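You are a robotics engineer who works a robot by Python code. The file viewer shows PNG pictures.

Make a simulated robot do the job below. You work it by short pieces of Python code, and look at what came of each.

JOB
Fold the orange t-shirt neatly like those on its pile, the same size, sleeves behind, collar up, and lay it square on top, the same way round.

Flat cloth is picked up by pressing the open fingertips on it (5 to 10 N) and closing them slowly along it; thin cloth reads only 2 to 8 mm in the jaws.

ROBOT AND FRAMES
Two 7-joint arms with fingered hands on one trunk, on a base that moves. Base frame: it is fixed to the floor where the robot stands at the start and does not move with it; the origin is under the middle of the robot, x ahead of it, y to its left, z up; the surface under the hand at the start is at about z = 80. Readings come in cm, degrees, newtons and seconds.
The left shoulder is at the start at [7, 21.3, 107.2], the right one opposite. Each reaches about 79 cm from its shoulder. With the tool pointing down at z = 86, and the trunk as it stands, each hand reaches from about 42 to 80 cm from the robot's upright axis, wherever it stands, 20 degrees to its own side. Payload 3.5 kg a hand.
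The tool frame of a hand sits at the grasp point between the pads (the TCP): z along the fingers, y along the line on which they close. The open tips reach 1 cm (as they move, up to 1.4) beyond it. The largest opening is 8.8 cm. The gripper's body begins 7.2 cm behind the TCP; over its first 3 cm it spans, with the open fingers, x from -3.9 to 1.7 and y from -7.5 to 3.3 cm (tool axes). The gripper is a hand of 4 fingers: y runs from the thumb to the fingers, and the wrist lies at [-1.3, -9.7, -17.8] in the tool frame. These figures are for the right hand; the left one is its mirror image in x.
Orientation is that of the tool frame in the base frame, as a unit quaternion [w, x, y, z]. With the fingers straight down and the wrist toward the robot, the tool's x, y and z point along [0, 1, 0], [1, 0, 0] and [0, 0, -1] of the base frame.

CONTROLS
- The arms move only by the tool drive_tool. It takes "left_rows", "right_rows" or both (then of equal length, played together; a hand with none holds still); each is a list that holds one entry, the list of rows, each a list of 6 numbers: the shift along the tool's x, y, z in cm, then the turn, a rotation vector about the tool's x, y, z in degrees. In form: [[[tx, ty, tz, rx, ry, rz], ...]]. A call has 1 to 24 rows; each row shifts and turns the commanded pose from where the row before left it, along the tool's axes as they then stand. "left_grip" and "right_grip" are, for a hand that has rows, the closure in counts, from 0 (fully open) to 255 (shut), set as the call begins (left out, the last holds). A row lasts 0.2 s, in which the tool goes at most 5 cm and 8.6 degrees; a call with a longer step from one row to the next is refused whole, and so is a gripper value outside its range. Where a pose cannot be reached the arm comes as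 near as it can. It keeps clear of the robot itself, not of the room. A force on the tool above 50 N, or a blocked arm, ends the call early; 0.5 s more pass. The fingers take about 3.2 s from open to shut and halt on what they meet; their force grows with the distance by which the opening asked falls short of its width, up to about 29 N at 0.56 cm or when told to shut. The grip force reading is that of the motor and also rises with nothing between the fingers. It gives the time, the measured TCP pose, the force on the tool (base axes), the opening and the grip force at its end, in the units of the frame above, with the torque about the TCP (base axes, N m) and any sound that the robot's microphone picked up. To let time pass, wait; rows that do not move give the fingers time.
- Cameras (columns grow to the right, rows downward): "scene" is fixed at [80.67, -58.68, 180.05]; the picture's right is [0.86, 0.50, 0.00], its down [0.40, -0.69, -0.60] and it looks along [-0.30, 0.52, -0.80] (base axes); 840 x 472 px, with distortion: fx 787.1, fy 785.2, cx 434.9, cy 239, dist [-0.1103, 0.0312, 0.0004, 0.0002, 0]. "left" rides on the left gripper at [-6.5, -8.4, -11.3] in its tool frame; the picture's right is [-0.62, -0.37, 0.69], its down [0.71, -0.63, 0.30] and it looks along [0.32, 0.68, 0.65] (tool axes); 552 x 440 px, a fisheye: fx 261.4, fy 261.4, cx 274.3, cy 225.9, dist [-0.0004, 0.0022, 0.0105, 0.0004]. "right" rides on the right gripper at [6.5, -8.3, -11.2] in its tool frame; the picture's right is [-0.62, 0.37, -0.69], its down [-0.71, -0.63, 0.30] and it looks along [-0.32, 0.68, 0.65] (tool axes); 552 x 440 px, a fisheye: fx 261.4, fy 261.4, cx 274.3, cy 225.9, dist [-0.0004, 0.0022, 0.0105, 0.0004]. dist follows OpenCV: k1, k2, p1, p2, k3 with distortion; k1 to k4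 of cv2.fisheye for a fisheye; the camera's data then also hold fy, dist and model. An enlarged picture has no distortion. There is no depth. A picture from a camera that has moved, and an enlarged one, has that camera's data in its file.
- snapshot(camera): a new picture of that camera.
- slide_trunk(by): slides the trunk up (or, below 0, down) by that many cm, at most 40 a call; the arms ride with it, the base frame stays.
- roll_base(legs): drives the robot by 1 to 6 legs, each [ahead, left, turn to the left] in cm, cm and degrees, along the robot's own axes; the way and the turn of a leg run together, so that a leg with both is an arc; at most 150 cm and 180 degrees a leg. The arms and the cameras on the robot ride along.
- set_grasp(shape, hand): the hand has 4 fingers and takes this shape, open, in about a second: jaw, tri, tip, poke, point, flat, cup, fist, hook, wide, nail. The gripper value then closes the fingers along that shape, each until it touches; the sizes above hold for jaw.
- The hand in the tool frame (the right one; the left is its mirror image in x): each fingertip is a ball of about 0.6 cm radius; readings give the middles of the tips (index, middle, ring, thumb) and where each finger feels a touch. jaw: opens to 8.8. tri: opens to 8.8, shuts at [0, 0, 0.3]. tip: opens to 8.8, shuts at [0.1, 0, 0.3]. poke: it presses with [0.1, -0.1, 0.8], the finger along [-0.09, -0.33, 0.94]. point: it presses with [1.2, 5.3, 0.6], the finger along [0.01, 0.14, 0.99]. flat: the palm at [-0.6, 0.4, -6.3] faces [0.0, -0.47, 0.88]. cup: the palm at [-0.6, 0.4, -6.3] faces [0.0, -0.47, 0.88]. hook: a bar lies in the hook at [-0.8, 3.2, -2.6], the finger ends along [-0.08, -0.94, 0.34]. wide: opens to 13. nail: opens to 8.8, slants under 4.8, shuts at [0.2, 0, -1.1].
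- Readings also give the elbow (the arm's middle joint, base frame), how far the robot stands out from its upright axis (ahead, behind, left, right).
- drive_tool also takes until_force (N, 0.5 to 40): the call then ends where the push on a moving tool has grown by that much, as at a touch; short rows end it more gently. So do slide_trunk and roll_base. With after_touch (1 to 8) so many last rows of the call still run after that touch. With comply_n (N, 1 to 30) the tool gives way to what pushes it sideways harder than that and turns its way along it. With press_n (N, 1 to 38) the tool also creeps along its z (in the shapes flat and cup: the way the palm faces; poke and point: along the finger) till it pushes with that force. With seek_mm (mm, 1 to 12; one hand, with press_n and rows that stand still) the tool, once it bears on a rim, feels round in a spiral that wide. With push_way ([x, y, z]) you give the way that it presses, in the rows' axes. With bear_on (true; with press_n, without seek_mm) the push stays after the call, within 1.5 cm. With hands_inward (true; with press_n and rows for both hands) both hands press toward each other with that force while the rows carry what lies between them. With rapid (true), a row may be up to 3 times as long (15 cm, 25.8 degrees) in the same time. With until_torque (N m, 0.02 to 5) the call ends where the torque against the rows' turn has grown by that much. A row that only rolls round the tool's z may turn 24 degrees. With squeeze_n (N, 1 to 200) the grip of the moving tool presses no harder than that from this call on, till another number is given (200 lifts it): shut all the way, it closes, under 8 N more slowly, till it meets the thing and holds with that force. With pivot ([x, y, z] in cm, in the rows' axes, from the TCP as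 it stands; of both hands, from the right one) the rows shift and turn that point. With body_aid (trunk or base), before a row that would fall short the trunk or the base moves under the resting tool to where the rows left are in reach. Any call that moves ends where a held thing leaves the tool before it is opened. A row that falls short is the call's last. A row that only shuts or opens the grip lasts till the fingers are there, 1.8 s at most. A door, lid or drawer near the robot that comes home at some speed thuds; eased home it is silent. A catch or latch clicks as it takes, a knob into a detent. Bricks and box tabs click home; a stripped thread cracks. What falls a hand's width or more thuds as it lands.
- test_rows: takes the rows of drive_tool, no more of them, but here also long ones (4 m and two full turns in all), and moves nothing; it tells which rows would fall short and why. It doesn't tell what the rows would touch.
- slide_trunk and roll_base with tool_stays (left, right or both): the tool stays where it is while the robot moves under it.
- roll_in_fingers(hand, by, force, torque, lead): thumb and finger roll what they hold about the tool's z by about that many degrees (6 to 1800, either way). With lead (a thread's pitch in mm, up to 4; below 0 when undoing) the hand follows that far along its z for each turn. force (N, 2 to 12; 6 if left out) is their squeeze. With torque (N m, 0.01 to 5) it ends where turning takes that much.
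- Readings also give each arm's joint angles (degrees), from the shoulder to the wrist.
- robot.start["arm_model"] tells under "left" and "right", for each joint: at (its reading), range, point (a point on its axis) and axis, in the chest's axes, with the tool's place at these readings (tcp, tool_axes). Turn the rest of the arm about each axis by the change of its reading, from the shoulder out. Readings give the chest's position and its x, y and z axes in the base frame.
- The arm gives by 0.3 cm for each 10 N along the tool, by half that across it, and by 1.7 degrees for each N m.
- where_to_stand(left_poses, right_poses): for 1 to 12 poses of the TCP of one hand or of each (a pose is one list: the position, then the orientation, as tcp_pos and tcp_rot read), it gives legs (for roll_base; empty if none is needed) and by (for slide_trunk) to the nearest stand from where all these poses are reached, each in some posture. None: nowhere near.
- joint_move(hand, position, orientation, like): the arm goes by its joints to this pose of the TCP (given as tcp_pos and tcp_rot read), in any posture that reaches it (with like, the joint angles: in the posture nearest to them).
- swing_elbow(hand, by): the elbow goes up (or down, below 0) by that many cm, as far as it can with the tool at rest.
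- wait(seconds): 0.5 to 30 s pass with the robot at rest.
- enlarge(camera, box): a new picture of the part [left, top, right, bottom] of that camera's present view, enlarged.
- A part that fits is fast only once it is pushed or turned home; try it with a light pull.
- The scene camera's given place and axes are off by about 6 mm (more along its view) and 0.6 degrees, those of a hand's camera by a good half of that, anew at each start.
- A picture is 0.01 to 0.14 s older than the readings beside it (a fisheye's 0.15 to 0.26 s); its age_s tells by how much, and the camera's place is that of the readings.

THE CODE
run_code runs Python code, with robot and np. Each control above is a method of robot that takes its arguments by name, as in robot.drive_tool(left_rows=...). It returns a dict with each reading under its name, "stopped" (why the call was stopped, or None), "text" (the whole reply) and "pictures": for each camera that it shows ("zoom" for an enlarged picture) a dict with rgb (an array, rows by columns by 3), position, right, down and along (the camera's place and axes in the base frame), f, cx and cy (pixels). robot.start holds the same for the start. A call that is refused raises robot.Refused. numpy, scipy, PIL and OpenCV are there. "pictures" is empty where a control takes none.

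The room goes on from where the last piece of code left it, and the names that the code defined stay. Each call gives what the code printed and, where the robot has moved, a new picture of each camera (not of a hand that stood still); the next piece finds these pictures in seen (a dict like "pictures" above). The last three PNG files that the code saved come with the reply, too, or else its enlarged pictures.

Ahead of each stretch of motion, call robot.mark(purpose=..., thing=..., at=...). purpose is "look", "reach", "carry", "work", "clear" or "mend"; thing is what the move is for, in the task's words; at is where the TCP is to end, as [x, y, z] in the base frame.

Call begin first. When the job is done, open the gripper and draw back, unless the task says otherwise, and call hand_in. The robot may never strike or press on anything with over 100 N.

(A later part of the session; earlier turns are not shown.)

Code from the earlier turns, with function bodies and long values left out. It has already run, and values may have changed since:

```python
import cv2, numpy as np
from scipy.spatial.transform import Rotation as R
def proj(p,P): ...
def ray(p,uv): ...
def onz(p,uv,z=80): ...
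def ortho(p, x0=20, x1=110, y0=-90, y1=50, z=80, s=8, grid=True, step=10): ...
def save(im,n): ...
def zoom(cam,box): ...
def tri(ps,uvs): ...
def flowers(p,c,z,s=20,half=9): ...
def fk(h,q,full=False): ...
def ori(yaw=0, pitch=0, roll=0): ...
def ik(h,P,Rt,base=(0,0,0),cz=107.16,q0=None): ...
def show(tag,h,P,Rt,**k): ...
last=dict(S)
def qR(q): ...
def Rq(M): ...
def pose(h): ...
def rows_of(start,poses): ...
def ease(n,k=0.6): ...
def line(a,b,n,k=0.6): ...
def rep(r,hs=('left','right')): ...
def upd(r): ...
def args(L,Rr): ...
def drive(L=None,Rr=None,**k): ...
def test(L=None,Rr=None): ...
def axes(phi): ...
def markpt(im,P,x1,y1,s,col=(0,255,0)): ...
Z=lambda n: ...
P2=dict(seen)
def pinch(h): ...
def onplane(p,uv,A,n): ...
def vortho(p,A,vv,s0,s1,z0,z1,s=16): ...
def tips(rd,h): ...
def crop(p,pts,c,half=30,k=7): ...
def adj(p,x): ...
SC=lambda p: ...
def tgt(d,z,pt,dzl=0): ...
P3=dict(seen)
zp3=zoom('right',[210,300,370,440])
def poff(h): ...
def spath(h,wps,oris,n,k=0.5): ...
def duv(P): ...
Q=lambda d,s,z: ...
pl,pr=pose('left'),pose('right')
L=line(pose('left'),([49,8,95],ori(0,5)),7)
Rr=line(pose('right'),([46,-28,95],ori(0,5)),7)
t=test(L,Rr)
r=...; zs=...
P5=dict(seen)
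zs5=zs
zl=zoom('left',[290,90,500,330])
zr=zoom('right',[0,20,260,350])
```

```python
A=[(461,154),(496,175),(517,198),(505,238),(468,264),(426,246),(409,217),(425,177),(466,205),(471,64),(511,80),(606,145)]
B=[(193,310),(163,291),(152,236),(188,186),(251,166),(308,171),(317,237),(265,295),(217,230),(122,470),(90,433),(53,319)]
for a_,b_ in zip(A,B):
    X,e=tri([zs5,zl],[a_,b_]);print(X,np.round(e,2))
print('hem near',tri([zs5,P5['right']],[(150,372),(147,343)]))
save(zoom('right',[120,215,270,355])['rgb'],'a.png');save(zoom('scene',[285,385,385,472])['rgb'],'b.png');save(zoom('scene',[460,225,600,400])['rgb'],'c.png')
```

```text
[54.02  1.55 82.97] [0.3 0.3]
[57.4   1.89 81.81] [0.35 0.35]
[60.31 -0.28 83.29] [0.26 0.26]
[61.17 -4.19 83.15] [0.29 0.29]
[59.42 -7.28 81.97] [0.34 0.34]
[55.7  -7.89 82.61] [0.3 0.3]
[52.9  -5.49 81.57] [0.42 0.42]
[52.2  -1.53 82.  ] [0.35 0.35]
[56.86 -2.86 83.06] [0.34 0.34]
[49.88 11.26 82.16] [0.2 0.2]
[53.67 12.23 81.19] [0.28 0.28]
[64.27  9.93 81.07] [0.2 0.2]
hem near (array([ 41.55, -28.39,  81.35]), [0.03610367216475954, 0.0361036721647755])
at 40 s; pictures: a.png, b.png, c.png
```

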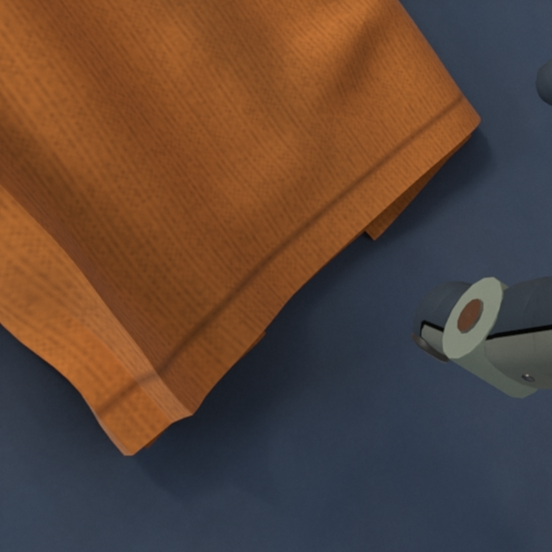

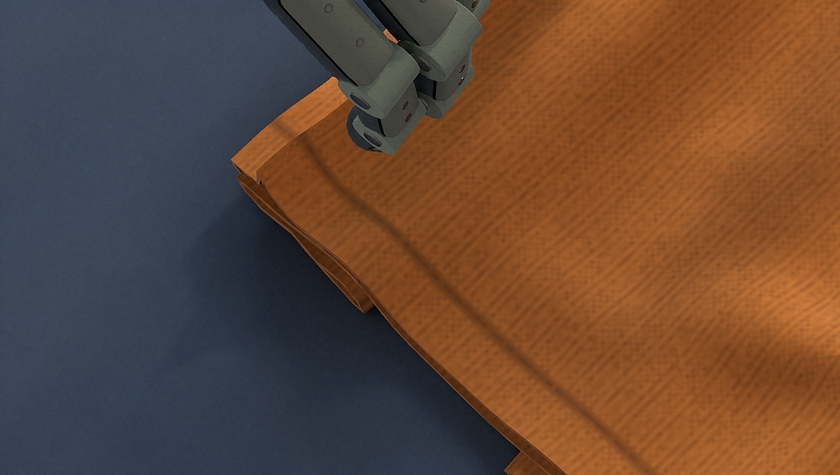

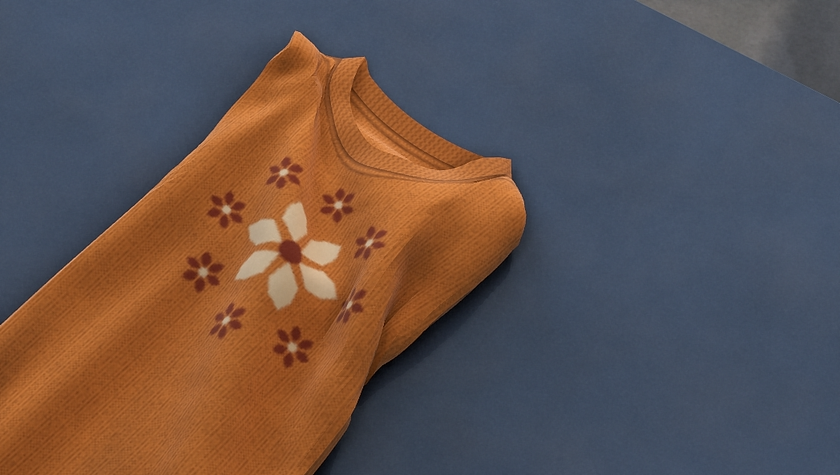

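```python
save(np.hstack([ortho(SC(P5['scene']),-80,120,-130,70,0,3,step=20),ortho(P2['right'],-80,120,-180,20,0,3,step=20)]),'a.png')
phi=78;u2,v2=axes(phi);C2=np.array([54.4,-10.7,0]);gl=C2-6.6*u2;gr=C2+6.6*u2
res=[]
for by in (-26,-32,-38,-44):
  for psi in (10,18,26,34):
    for cz in (108,114):
        base=(0.094*by+0.5,by,psi);o=[]
        for h,g,yw in (('left',gl,phi-25),('right',gr,phi+15)):
            q,e,m,j=ik(h,g+[0,0,81.5],ori(yw),base=base,cz=cz);o.append((round(e,2),round(m),j+1))
        res.append((min(o[0][1]-20*o[0][0],o[1][1]-20*o[1][0]),base,cz,o))
for x in sorted(res,key=lambda x:-x[0])[:10]:print(x)
```

```text
(np.float64(11.8), (-3.072, -38, 34), 114, [(np.float64(0.01), 12, 5), (np.float64(0.0), 20, 4)])
(np.float64(10.0), (-2.508, -32, 34), 114, [(np.float64(0.05), 11, 2), (np.float64(0.0), 33, 2)])
(np.float64(7.6), (-2.508, -32, 26), 114, [(np.float64(0.02), 8, 2), (np.float64(0.0), 24, 4)])
(np.float64(6.8), (-1.944, -26, 34), 114, [(np.float64(0.01), 7, 2), (np.float64(0.0), 26, 5)])
(np.float64(6.6), (-2.508, -32, 26), 108, [(np.float64(0.02), 7, 2), (np.float64(0.0), 28, 2)])
(np.float64(5.6), (-1.944, -26, 18), 108, [(np.float64(0.02), 6, 2), (np.float64(0.0), 25, 2)])
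(np.float64(5.6), (-1.944, -26, 18), 114, [(np.float64(0.02), 6, 2), (np.float64(0.0), 25, 4)])
(np.float64(5.6), (-3.072, -38, 34), 108, [(np.float64(0.02), 6, 2), (np.float64(0.0), 29, 4)])
(np.float64(2.1999999999999993), (-1.944, -26, 10), 108, [(np.float64(0.01), 14, 2), (np.float64(0.49), 12, 4)])
(np.float64(0.0), (-2.508, -32, 18), 108, [(np.float64(0.01), 15, 2), (np.float64(0.55), 11, 4)])
at 40 s; pictures: a.png
```

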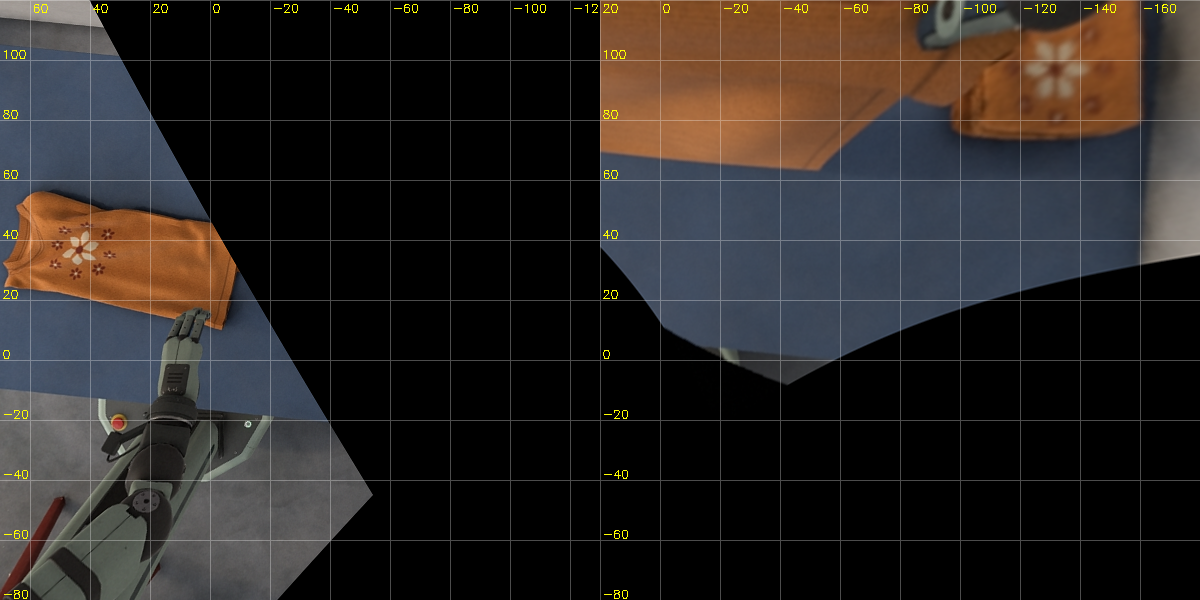

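```python
w1=zoom('right',[250,250,480,440]);save(w1['rgb'],'a.png')
def wallimg(p,dist,s=5):
    # wall parallel to the table's right edge, heading -5 deg; dist = offset along -v from the origin
    uu,vv_=axes(84.7);aa=10+(np.arange(100*s)+.5)/s;zz=125-(np.arange(75*s)+.5)/s
    A_,Z_=np.meshgrid(aa,zz);Pw=A_[...,None]*uu-dist*vv_+Z_[...,None]*np.array([0,0,1.])
    uv=proj(p,Pw).astype(np.float32);return cv2.remap(np.ascontiguousarray(p['rgb']),uv[...,0],uv[...,1],cv2.INTER_LINEAR)
def st(im):
    g=im.astype(float);return np.clip((g-100)*2.6,0,255).astype(np.uint8)
rows=[]
for d in (68,75,85):
    rows.append(np.hstack([st(wallimg(p,d))[::1,::1] for p in (P2['right'],P3['right'],P5['right'])]))
save(np.vstack(rows),'b.png')
print('table right edge',onz(zr,[[329,400],[323,550]],80),onz(zp3,[[393*552/640,68*552/640]],80))
print('pole',tri([P2['right'],P3['right']],[[510,192],[520,157]]))
```

```text
table right edge [[ 47.75 -71.67  80.  ]
 [ 26.58 -69.23  80.  ]] [[ 85.2  -75.55  80.  ]]
pole (array([ 89.27, -64.92, 137.09]), [0.8882691473889672, 0.888269147388977])
at 40 s; pictures: a.png, b.png
```

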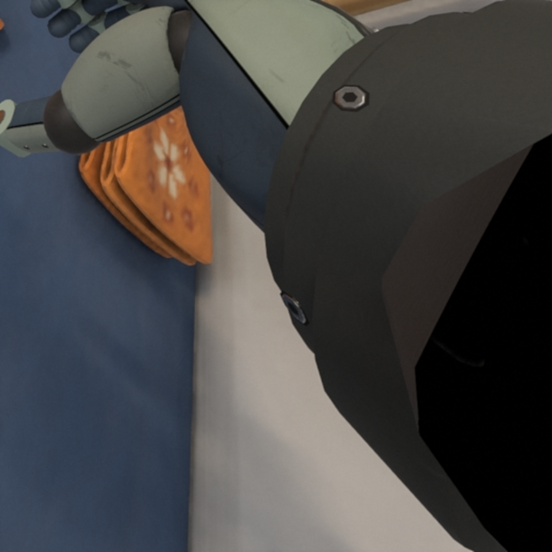

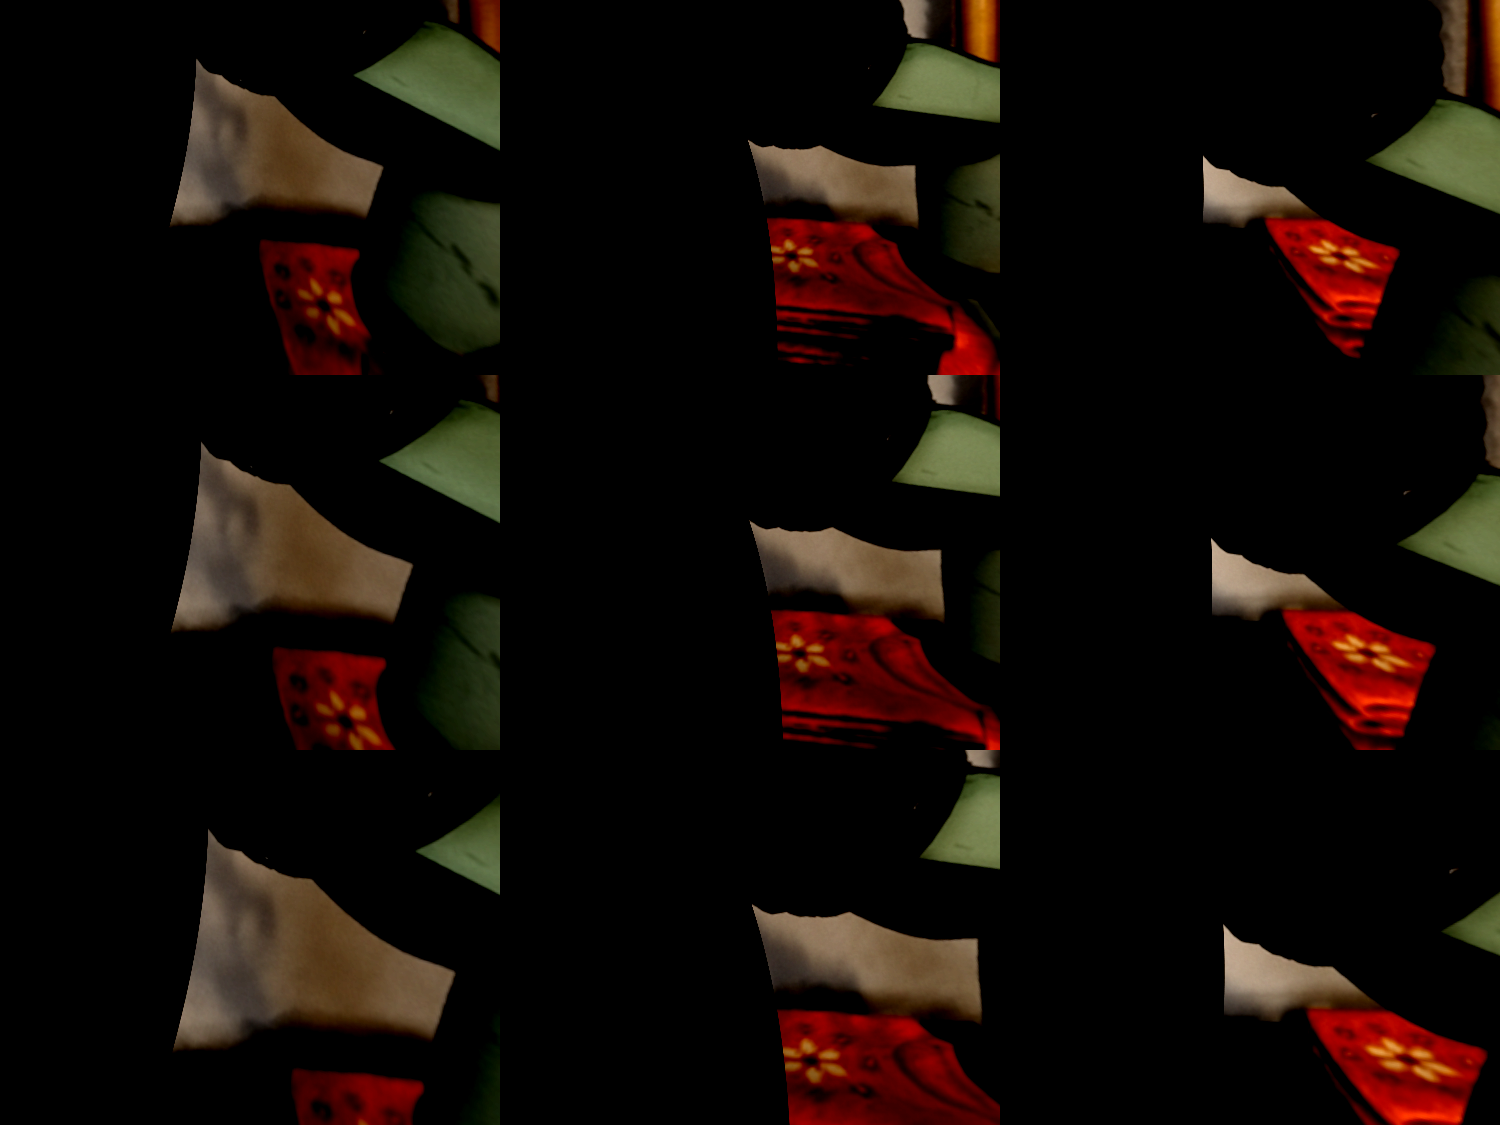

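```python
save(zoom('right',[0,330,330,440])['rgb'],'a.png')
def sh(tag,h,P,Rt,base,cz,q0=None):
    q,e,m,j=ik(h,P,Rt,base=base,cz=cz,q0=q0);T,A,pts=fk(h,q,True)
    B=R.from_euler('z',base[2],degrees=True).as_matrix();w=pts@B.T+[base[0]+.3,base[1],cz]
    print(tag,h,'err %.2f m %.0f j%d'%(e,m,j+1),np.round(q),'elbow',np.round(w[3]),'wrist',np.round(w[5]));return q
for yl,yr in ((-30,5),(-35,0)):
  print(yl,yr)
  for base in [(-1.5,-33,24),(-1.5,-33,30)]:
    sh('g','left',gl+[0,0,81.5],ori(phi+yl),base,112);sh('g','right',gr+[0,0,81.5],ori(phi+yr),base,112)
    sh('up','left',gl+[3,-3,109],ori(phi+yl-15,25),base,112);sh('up','right',gr+[0,-5,109],ori(phi+yr-15,25),base,112)
  for base in [(-1.5,-34,-10),(-1.5,-34,-14)]:
    for x,z in((76.5,106),(54,87)):
        sh('lay','left',[x,-50,z],ori(yl,45),base,112);sh('lay','right',[x,-63.2,z],ori(yr,45),base,112)
```

```text
-30 5
g left err 0.01 m 14 j2 [104.  -9.  52.  79.  67.  13.  23.] elbow [ 25.  -5. 117.] wrist [ 41. -16.  99.]
g right err 0.00 m 20 j2 [ 95.  -3.  -4.  36. -39. -28. -27.] elbow [ 40. -36. 112.] wrist [ 61. -22.  99.]
up left err 0.01 m 13 j2 [142. -10.  57.  93.  67.   9.  18.] elbow [ 16. -10. 134.] wrist [ 37. -20. 121.]
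up right err 0.00 m 20 j2 [139.  -3. -19.  81. -57.   0. -17.] elbow [ 33. -40. 133.] wrist [ 56. -33. 121.]
g left err 0.02 m 9 j2 [ 99. -14.  58.  69.  70.  16.  13.] elbow [ 23.  -6. 115.] wrist [ 41. -16.  99.]
g right err 0.00 m 22 j2 [100.  -1. -17.  49. -47. -16. -22.] elbow [ 41. -33. 115.] wrist [ 61. -22.  99.]
up left err 0.01 m 9 j2 [139. -14.  63.  85.  68.  11.  12.] elbow [ 16. -10. 132.] wrist [ 37. -20. 121.]
up right err 0.00 m 24 j2 [143.   1. -24.  88. -57.   1. -21.] elbow [ 33. -40. 134.] wrist [ 56. -33. 121.]
lay left err 0.00 m 20 j2 [107.  -3.  38.  43.   1.  13. -35.] elbow [ 37. -23. 118.] wrist [ 60. -39. 112.]
lay right err 0.00 m 20 j2 [111.  -3. -15.  44. -20.  17.   7.] elbow [ 30. -60. 120.] wrist [ 57. -66. 112.]
lay left err 0.00 m 19 j2 [104.  -4.  32.  99.  -8.  71. -38.] elbow [ 37. -23. 117.] wrist [ 38. -39.  93.]
lay right err 0.00 m 20 j5 [105.  27.   5. 102. -64.  49. -79.] elbow [ 25. -74. 116.] wrist [ 35. -66.  93.]
lay left err 0.00 m 20 j2 [114.  -3.  21.  52.  -2.  18. -19.] elbow [ 37. -24. 122.] wrist [ 60. -39. 112.]
lay right err 0.00 m 20 j2 [105.  -3.  -4.  32. -18.   9.  -0.] elbow [ 29. -62. 117.] wrist [ 57. -66. 112.]
lay left err 0.00 m 20 j2 [108.  -3.  29. 103.   3.  74. -24.] elbow [ 38. -25. 119.] wrist [ 38. -39.  93.]
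lay right err 0.01 m 17 j5 [106.  -3. -19.  98. -67.  65. -48.] elbow [ 29. -63. 118.] wrist [ 35. -66.  93.]
-35 0
g left err 0.00 m 17 j2 [104.  -6.  54.  82.  65.  16.  18.] elbow [ 25.  -4. 117.] wrist [ 40. -15.  99.]
g right err 0.00 m 20 j2 [ 99.  -3.  -1.  45. -32. -24. -29.] elbow [ 40. -36. 114.] wrist [ 60. -22.  99.]
up left err 0.00 m 18 j2 [141.  -5.  59.  96.  65.  13.  14.] elbow [ 16.  -8. 134.] wrist [ 36. -19. 121.]
up right err 0.00 m 20 j2 [142.  -3. -15.  86. -49.   2. -17.] elbow [ 32. -41. 134.] wrist [ 55. -32. 121.]
g left err 0.01 m 12 j2 [ 99. -11.  61.  72.  68.  19.   8.] elbow [ 23.  -4. 115.] wrist [ 40. -15.  99.]
g right err 0.00 m 20 j2 [103.  -3. -17.  54. -44. -12. -21.] elbow [ 40. -33. 116.] wrist [ 60. -22.  99.]
up left err 0.01 m 14 j2 [137.  -9.  66.  89.  66.  15.   7.] elbow [ 15.  -7. 132.] wrist [ 36. -19. 121.]
up right err 0.00 m 21 j2 [145.  -2. -25.  92. -54.   5. -18.] elbow [ 32. -39. 135.] wrist [ 55. -32. 121.]
lay left err 0.00 m 20 j2 [106.  -3.  33.  40.  -6.   8. -33.] elbow [ 37. -22. 118.] wrist [ 61. -38. 112.]
lay right err 0.00 m 20 j2 [114.  -3.  -7.  48. -11.  17.   3.] elbow [ 30. -60. 121.] wrist [ 57. -64. 112.]
lay left err 0.00 m 19 j2 [105.  -4.  25.  98. -26.  66. -50.] elbow [ 37. -22. 117.] wrist [ 39. -38.  93.]
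lay right err 0.00 m 20 j2 [107.  -3. -21. 104. -64.  73. -43.] elbow [ 30. -60. 118.] wrist [ 35. -64.  93.]
lay left err 0.00 m 21 j2 [113.  -2.  17.  50. -10.  14. -19.] elbow [ 37. -24. 121.] wrist [ 61. -38. 112.]
lay right err 0.00 m 20 j2 [108.  -3.   4.  38.  -9.  11.  -6.] elbow [ 29. -61. 119.] wrist [ 57. -64. 112.]
lay left err 0.00 m 19 j2 [108.  -4.  20. 102. -24.  70. -43.] elbow [ 38. -25. 119.] wrist [ 39. -38.  93.]
lay right err 0.00 m 20 j2 [109.  -3. -14. 102. -55.  69. -41.] elbow [ 28. -62. 119.] wrist [ 35. -64.  93.]
at 40 s; pictures: a.png
```

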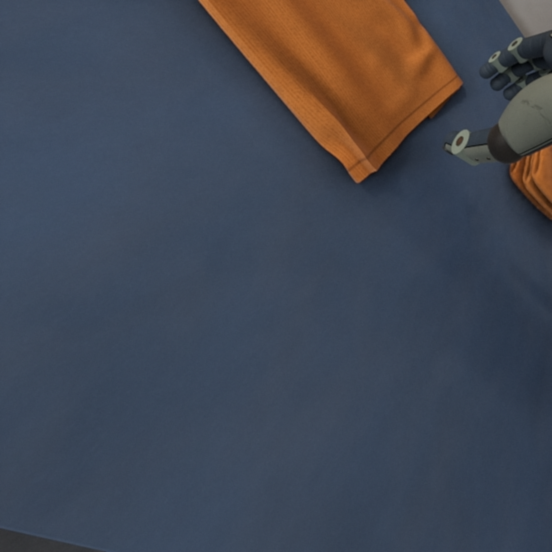

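```python
print('near edge',onz(SC(P5['scene']),[[439,139],[115,470]],80),onz(zr,[[2,538],[95,551]],80))
def leg_to(x,y,psi):
    x0,y0,p0=last['robot x, y, heading'];d=np.radians(psi-p0);D=np.array([x-x0,y-y0]);a=-(np.radians(p0)+d/2)
    w=np.array([[np.cos(a),-np.sin(a)],[np.sin(a),np.cos(a)]])@D/(np.sinc(d/2/np.pi))
    return [float(w[0]),float(w[1]),float(psi-p0)]
lg=leg_to(-1.3,-32,24);print(lg)
robot.mark(purpose='reach',thing='orange t-shirt, middle of both side folds',at=[float(x) for x in gl+[0,0,82]])
r=upd(robot.roll_base(legs=[lg]));rep(r);print(r['text'])
```

```text
near edge [[ 31.78  28.11  80.  ]
 [ 23.93 -47.53  80.  ]] [[ 26.63 -25.45  80.  ]
 [ 26.26 -31.8   80.  ]]
[-8.134750954197097, -31.390983195180336, 24.0]
t 42.7 stopped None base [-1.62, -31.81, 24.0] chest [-1.14, -31.9, 120.25]
left [39.95, -4.85, 95.02] F [0.0, 0.1, 0.3] open 5.04 gf 0.1 q [114.5, 16.4, 56.2, 119.1, 63.2, 33.4, 9.8]
right [51.76, -38.91, 94.92] F [0.1, -0.2, 0.0] open 4.83 gf 0.1 q [134.0, -3.4, -27.9, 130.8, -34.1, 33.8, -18.0]
time: 42.7
left_tcp_pos: [39.95, -4.85, 95.02]
left_tcp_rot: [0.022, 0.544, 0.838, 0.041]
left_wrist_force: [0.0, 0.1, 0.3]
left_moment: [-0.01, 0.02, -0.01]
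left_opening: 5.04
left_gripper_force: 0.1
left_shape: jaw
left_fingertips: [[-0.54, 3.04, 0.4], [0.92, 3.06, 0.29], [2.26, 3.15, 0.01], [-0.06, -3.18, 0.36]]
left_joint angles: [114.5, 16.4, 56.2, 119.1, 63.2, 33.4, 9.8]
left_elbow: [18.5, 6.91, 130.81]
right_tcp_pos: [51.76, -38.91, 94.92]
right_tcp_rot: [0.025, 0.546, 0.836, 0.039]
right_wrist_force: [0.1, -0.2, 0.0]
right_moment: [0.02, 0.02, 0.02]
right_opening: 4.83
right_gripper_force: 0.1
right_shape: jaw
right_fingertips: [[0.56, 3.14, 0.3], [-0.95, 3.07, 0.42], [-2.32, 3.14, -0.06], [0.02, -3.13, 0.2]]
right_joint angles: [134.0, -3.4, -27.9, 130.8, -34.1, 33.8, -18.0]
right_elbow: [34.38, -38.89, 139.0]
trunk travel left (down, up): [-76.6, 7.4]
robot x, y, heading: [-1.62, -31.81, 24.0]
stands out: [54.0, 26.0, 34.0, 35.0]
chest position: [-1.14, -31.9, 120.25]
chest axes: [[0.9141, 0.4054, -0.0031], [-0.4054, 0.9141, 0.0013], [0.0034, 0.0001, 1.0]]
at 43 s; pictures: scene, right, left
```

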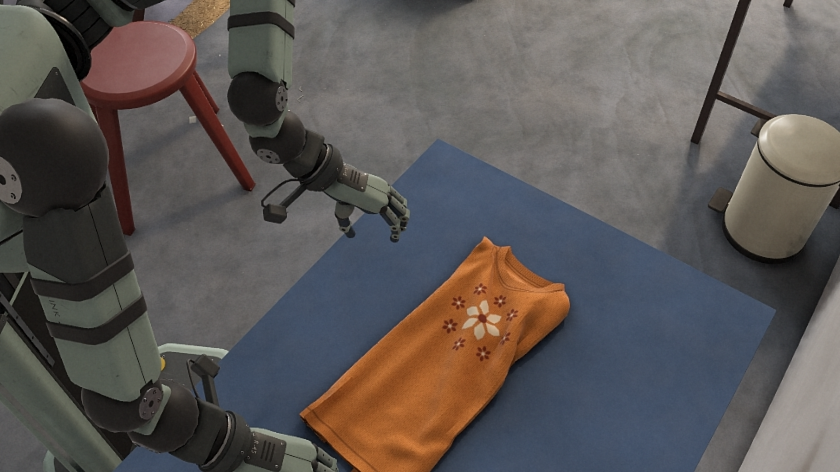

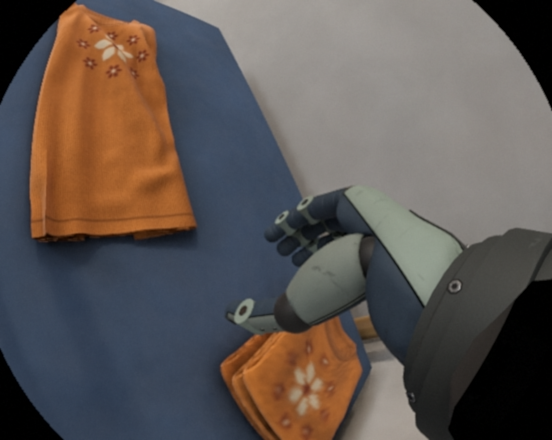

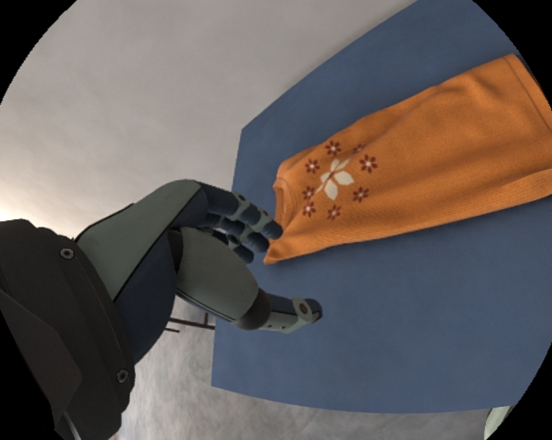

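```python
P6=dict(seen)
zp6=zoom('right',[205,300,385,440]);zr6=zoom('right',[20,150,220,260])
save(np.hstack([cv2.resize(zp6['rgb'],(700,700)),ortho(zp6,45,80,-75,-40,84.7,20,step=5)]),'a.png')
save(np.vstack([ortho(P6['left'],38,70,-35,15,81.5,16,step=5),ortho(P6['right'],38,70,-35,15,81.5,16,step=5)]),'b.png')
save(zr6['rgb'],'c.png')
```

```text
at 43 s; pictures: a.png, b.png, c.png
```

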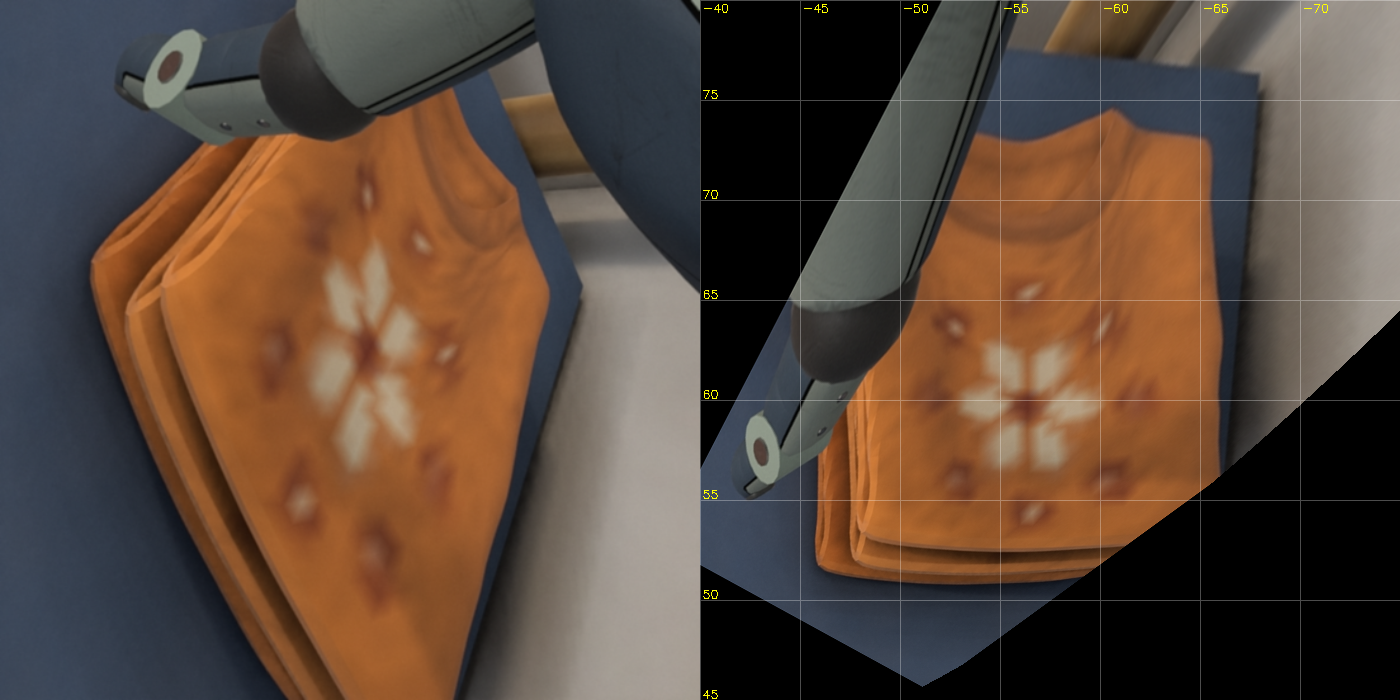

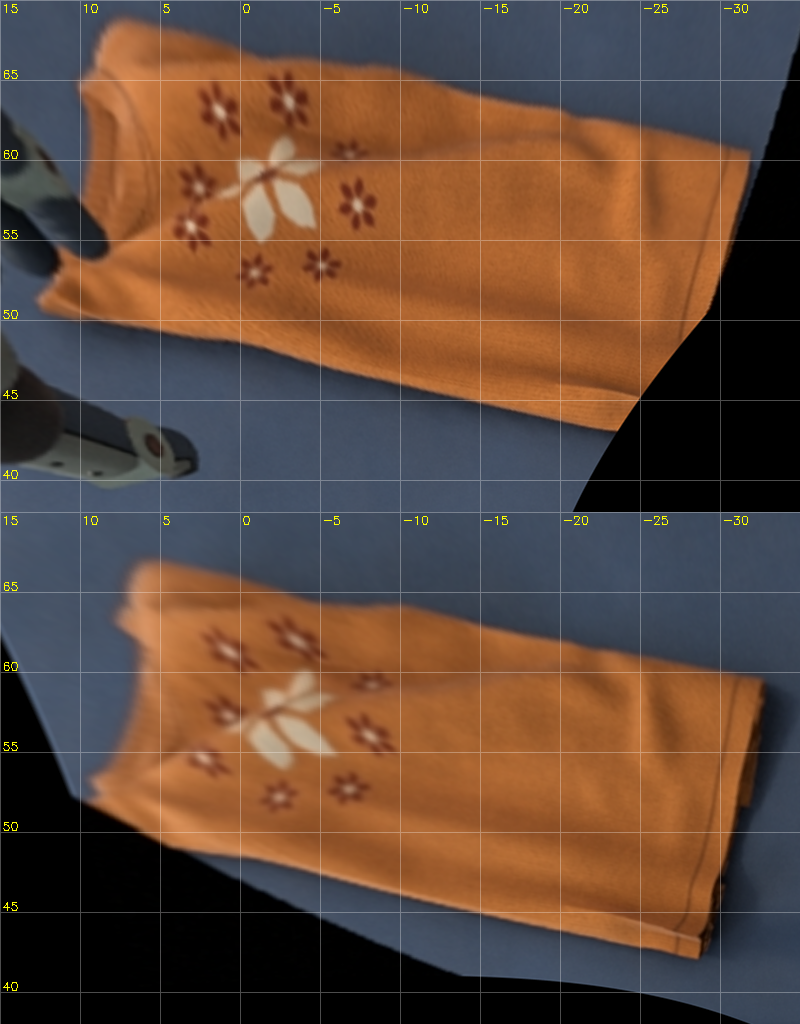

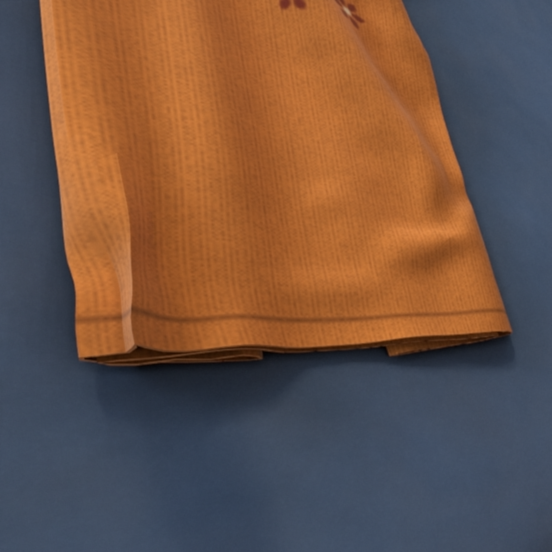

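```python
C2=np.array([54.7,-10.6,0]);gl=C2-6.5*u2;gr=C2+6.5*u2
YL,YR=phi-23,phi+12
L=line(pose('left'),(gl+[0,0,94],ori(YL)),14);Rr=line(pose('right'),(gr+[0,0,94],ori(YR)),14)
t=test(L,Rr)
t2=test(L+[(gl+[0,0,88],ori(YL))],Rr+[(gr+[0,0,88],ori(YR))])
```

```text
every row is in reach
left fingertips at the last pose, as now bent (base frame): [[50.5, -7.0, 93.6], [49.4, -6.1, 93.7], [48.2, -5.3, 94.0], [46.5, -11.8, 93.7]]
right fingertips at the last pose, as now bent (base frame): [[60.6, -8.8, 93.7], [62.0, -8.8, 93.6], [63.4, -8.8, 94.0], [61.1, -15.0, 93.8]]
every row is in reach
left fingertips at the last pose, as now bent (base frame): [[50.5, -7.0, 87.6], [49.4, -6.1, 87.7], [48.2, -5.3, 88.0], [46.5, -11.8, 87.7]]
right fingertips at the last pose, as now bent (base frame): [[60.6, -8.8, 87.7], [62.0, -8.8, 87.6], [63.4, -8.8, 88.0], [61.1, -15.0, 87.8]]
at 43 s; pictures: scene
```

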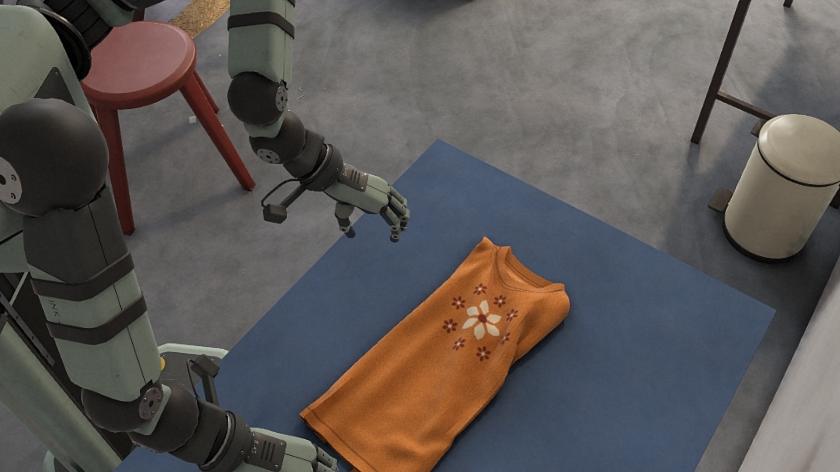

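```python
CAM={'left':np.array([-6.5,-8.4,-11.3]),'right':np.array([6.5,-8.3,-11.2])}
def camgap(L,Rr): return np.array([np.linalg.norm(a[0]+a[1]@CAM['left']-b[0]-b[1]@CAM['right']) for a,b in zip(L,Rr)])
print(camgap(L,Rr))
YL,YR=phi-25,phi+13
L=line(pose('left'),(gl+[0,0,94],ori(YL)),14);Rr=line(pose('right'),(gr+[0,0,94],ori(YR)),14)
print(camgap(L,Rr))
save(zoom('scene',[235,160,345,235])['rgb'],'a.png')
```

```text
[22.16 21.02 19.6  17.96 16.16 14.27 12.36 10.52  8.84  7.44  6.43  5.87  5.69  5.72]
[22.17 21.05 19.67 18.06 16.3  14.44 12.57 10.77  9.14  7.79  6.85  6.34  6.19  6.25]
at 43 s; pictures: a.png
```

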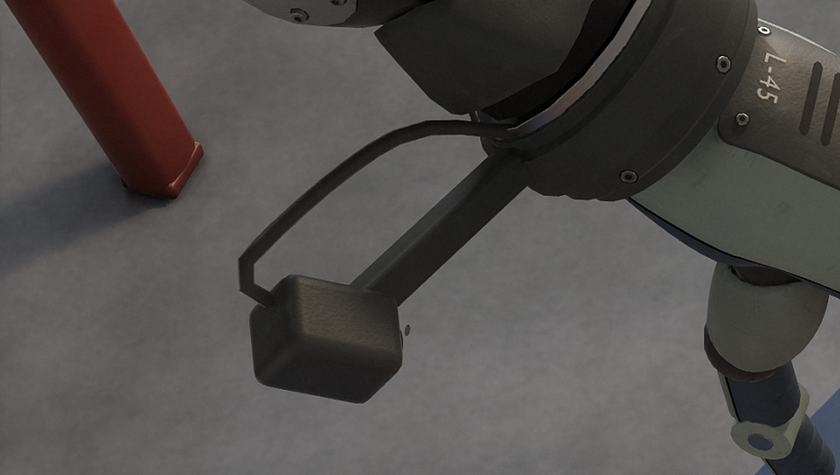

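```python
t=test(L,Rr)
if 'every row is in reach' in t['text']:
    r=drive(L,Rr,left_grip=120,right_grip=120)
    if not r['stopped']:
        r=upd(robot.slide_trunk(by=-8));rep(r);print(r['left_elbow'],r['right_elbow'])
```

```text
every row is in reach
left fingertips at the last pose, as now bent (base frame): [[50.6, -7.1, 93.6], [49.5, -6.2, 93.7], [48.4, -5.3, 94.0], [46.4, -11.7, 93.7]]
right fingertips at the last pose, as now bent (base frame): [[60.5, -8.8, 93.7], [61.9, -8.8, 93.6], [63.3, -8.7, 94.0], [61.2, -15.0, 93.8]]
t 46.5 stopped None base [-1.61, -31.82, 24.0] chest [-1.06, -31.79, 120.3]
left [48.44, -9.15, 94.04] F [-0.2, 0.0, 0.1] open 4.56 gf 0.1 q [110.1, -11.6, 54.0, 78.1, 72.0, 5.8, 27.5]
right [61.04, -11.82, 93.95] F [-0.1, 0.2, -0.2] open 4.65 gf 0.0 q [96.7, -0.8, -5.0, 31.1, -49.6, -35.6, -25.6]
t 48.0 stopped None base [-1.61, -31.81, 24.0] chest [-1.13, -31.79, 112.26]
left [48.38, -9.13, 86.12] F [-0.2, -0.1, 0.2] open 4.56 gf 0.1 q [110.1, -11.4, 54.1, 78.3, 72.1, 5.9, 27.4]
right [61.06, -11.81, 86.15] F [-0.1, 0.0, 0.1] open 4.65 gf 0.0 q [96.0, -0.8, -6.2, 29.0, -51.3, -35.6, -23.5]
[24.5, -6.0, 120.5] [40.5, -36.39, 112.52]
at 48 s; pictures: scene, right, left
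```

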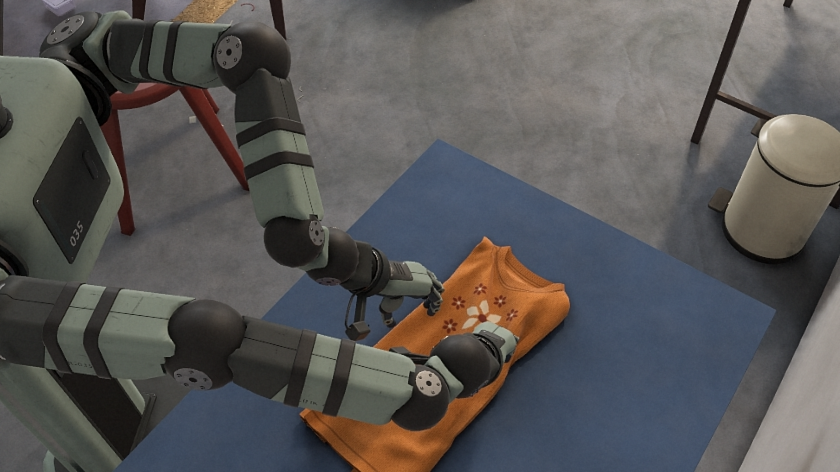

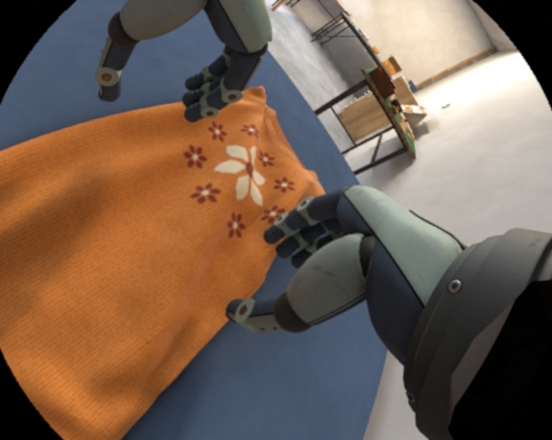

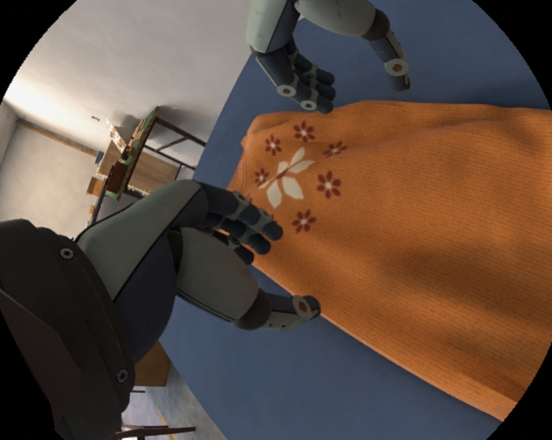

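```python
P7=dict(seen);ims=[]
for h in('left','right'):
    im=ortho(P7[h],40,70,-25,5,81.5,22,step=5)
    for hh in('left','right'):
        for t in tips(last,hh): markpt(im,t,70,5,22)
        markpt(im,pose(hh)[0],70,5,22,(255,255,255))
    ims.append(im)
save(np.hstack(ims),'g.png')
for nm,a_,b_ in(('F6',(328,184),(206,193)),('F7',(304,220),(195,156)),('F5',(335,150),(235,225)),('F4',(304,132),(273,215))):
    print(nm,tri([P7['left'],P7['right']],[a_,b_]))
```

```text
F6 (array([55.63, -7.99, 82.72]), [0.13198364971106163, 0.1319836497110681])
F7 (array([52.9 , -5.72, 81.91]), [0.09718180502080358, 0.09718180502081541])
F5 (array([58.98, -7.54, 82.26]), [0.13896057284055907, 0.13896057284056573])
F4 (array([60.83, -4.35, 83.14]), [0.2005477642692844, 0.2005477642692736])
at 48 s; pictures: g.png
```

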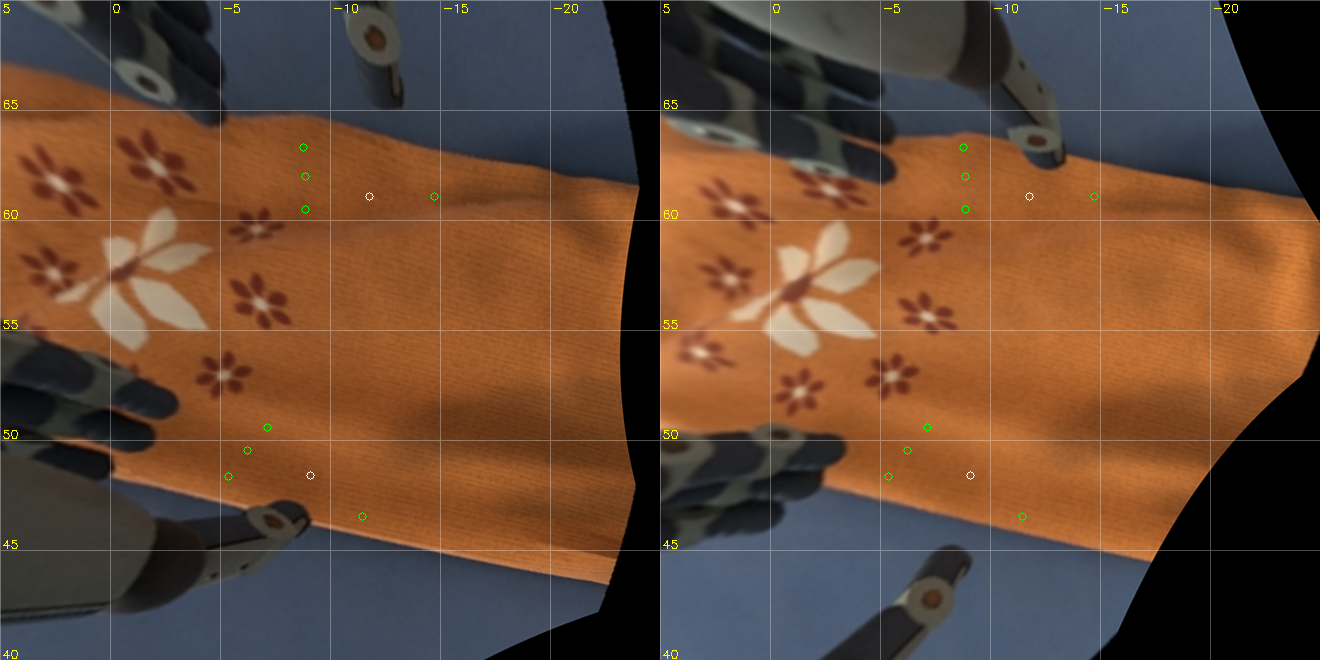

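```python
L=line(pose('left'),([48.5,-9.1,82.7],ori(YL)),4);Rr=line(pose('right'),([60.95,-11.75,82.7],ori(YR)),4)
t=test(L,Rr)
if 'every row is in reach' in t['text']:
    r=drive(L,Rr)
    r=upd(robot.drive_tool(left_rows=Z(7),right_rows=Z(7),press_n=7));rep(r)
    print(r['left_moment'],r['right_moment'])
    if min(r['left_wrist_force'][2],r['right_wrist_force'][2])>5:
        r=upd(robot.drive_tool(left_rows=Z(10),right_rows=Z(10),press_n=7,left_grip=255,right_grip=255,squeeze_n=14));rep(r)
        print(r['left_fingertips'],r['right_fingertips'])
```

```text
every row is in reach
left fingertips at the last pose, as now bent (base frame): [[50.6, -7.1, 82.3], [49.5, -6.3, 82.3], [48.4, -5.4, 82.6], [46.7, -11.6, 82.4]]
right fingertips at the last pose, as now bent (base frame): [[60.4, -8.9, 82.2], [61.8, -8.9, 82.1], [63.2, -8.8, 82.5], [61.0, -14.8, 82.3]]
t 49.4 stopped None base [-1.61, -31.82, 24.0] chest [-1.08, -31.79, 112.26]
left [48.49, -9.09, 82.57] F [-0.2, -0.3, 0.1] open 4.56 gf 0.1 q [105.5, -13.1, 51.1, 75.2, 69.9, 7.9, 28.1]
right [61.05, -11.78, 82.55] F [0.0, 0.2, 0.4] open 4.65 gf 0.2 q [89.9, -0.2, -2.5, 24.1, -47.5, -37.5, -27.5]
t 51.0 stopped None base [-1.61, -31.82, 24.0] chest [-1.27, -31.9, 112.28]
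left [48.49, -9.12, 81.55] F [0.3, -0.8, 8.0] open 4.62 gf 0.2 q [103.9, -13.7, 50.0, 73.9, 69.0, 8.8, 28.3]
right [60.97, -11.75, 81.53] F [-0.1, -0.7, 6.3] open 4.68 gf 0.0 q [87.3, 0.2, 0.5, 21.6, -45.0, -39.3, -30.1]
[0.1, -0.08, -0.01] [0.03, 0.0, 0.01]
t 55.9 stopped None base [-1.61, -31.82, 24.0] chest [-1.25, -31.86, 112.27]
left [48.51, -9.11, 81.64] F [1.5, -0.5, 7.1] open 0.0 gf 14.1 q [104.1, -13.7, 50.1, 73.9, 69.0, 8.6, 28.1]
right [60.95, -11.66, 81.62] F [-0.3, 1.3, 6.7] open 0.0 gf 14.1 q [87.7, 0.0, -0.2, 22.0, -45.4, -38.7, -29.6]
[[-0.43, 0.22, 0.4], [0.93, 0.32, 0.29], [2.32, -0.2, 0.07], [0.09, -1.16, 0.34]] [[0.28, 0.19, 0.34], [-0.79, 0.33, 0.35], [-2.3, -0.06, 0.14], [-0.09, -1.33, 0.34]]
at 56 s; pictures: scene, right, left
```

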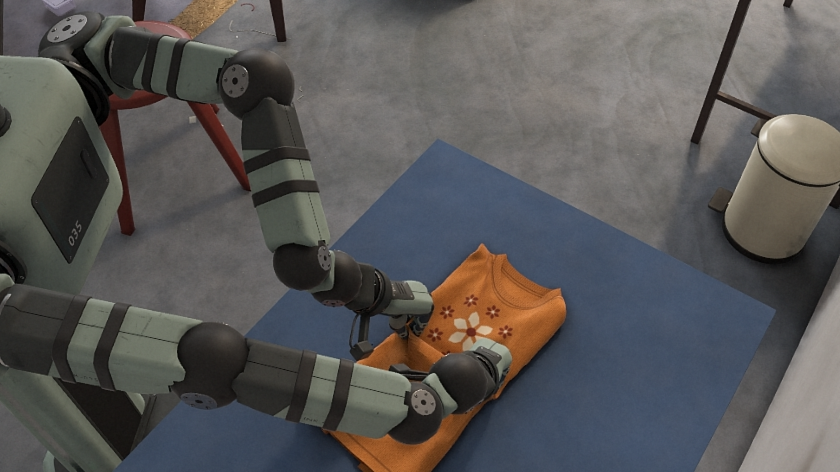

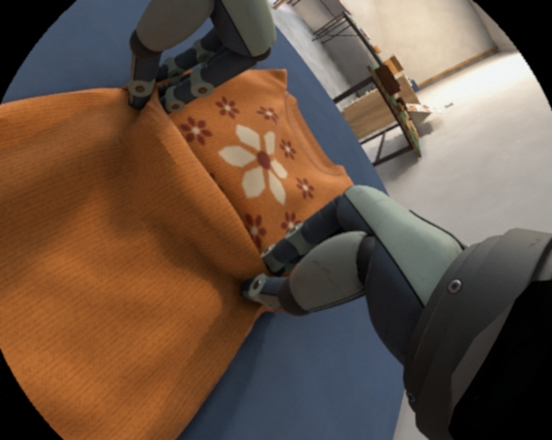

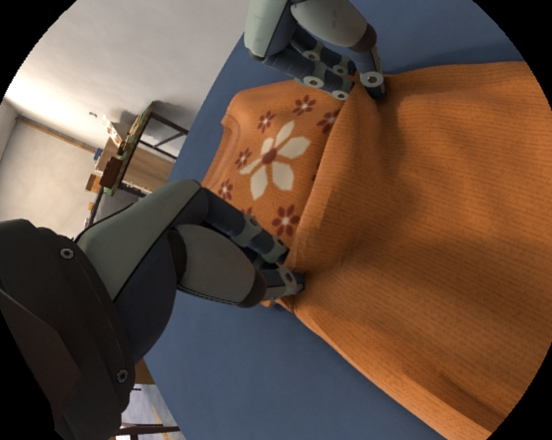

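```python
robot.mark(purpose='work',thing='orange t-shirt: lift at mid-length to fold it in half',at=[48.5,-9.1,107.])
pl,pr=pose('left'),pose('right')
L=line(pl,(pl[0]+[-0.1,0,8],pl[1]),7);Rr=line(pr,(pr[0]+[0.1,0,8],pr[1]),7)
r=drive(L,Rr);print(r['left_fingertips'],r['right_fingertips'])
save(zoom('scene',[330,220,630,472])['rgb'],'a.png')
```

```text
t 57.9 stopped None base [-1.61, -31.82, 24.0] chest [-1.08, -31.79, 112.25]
left [48.38, -9.14, 89.33] F [0.5, -0.2, 0.0] open 0.0 gf 14.3 q [114.7, -10.8, 55.6, 79.5, 73.5, 2.2, 27.0]
right [61.07, -11.84, 89.11] F [-0.8, 0.2, -0.2] open 0.0 gf 14.4 q [100.7, -1.0, -6.5, 32.4, -52.6, -36.4, -22.1]
[[-0.18, 0.32, 0.4], [0.93, 0.32, 0.29], [2.32, -0.2, 0.07], [0.23, -1.02, 0.34]] [[0.28, 0.19, 0.34], [-0.79, 0.33, 0.35], [-2.3, -0.06, 0.14], [-0.09, -1.33, 0.34]]
at 58 s; pictures: scene, right, left, a.png
```

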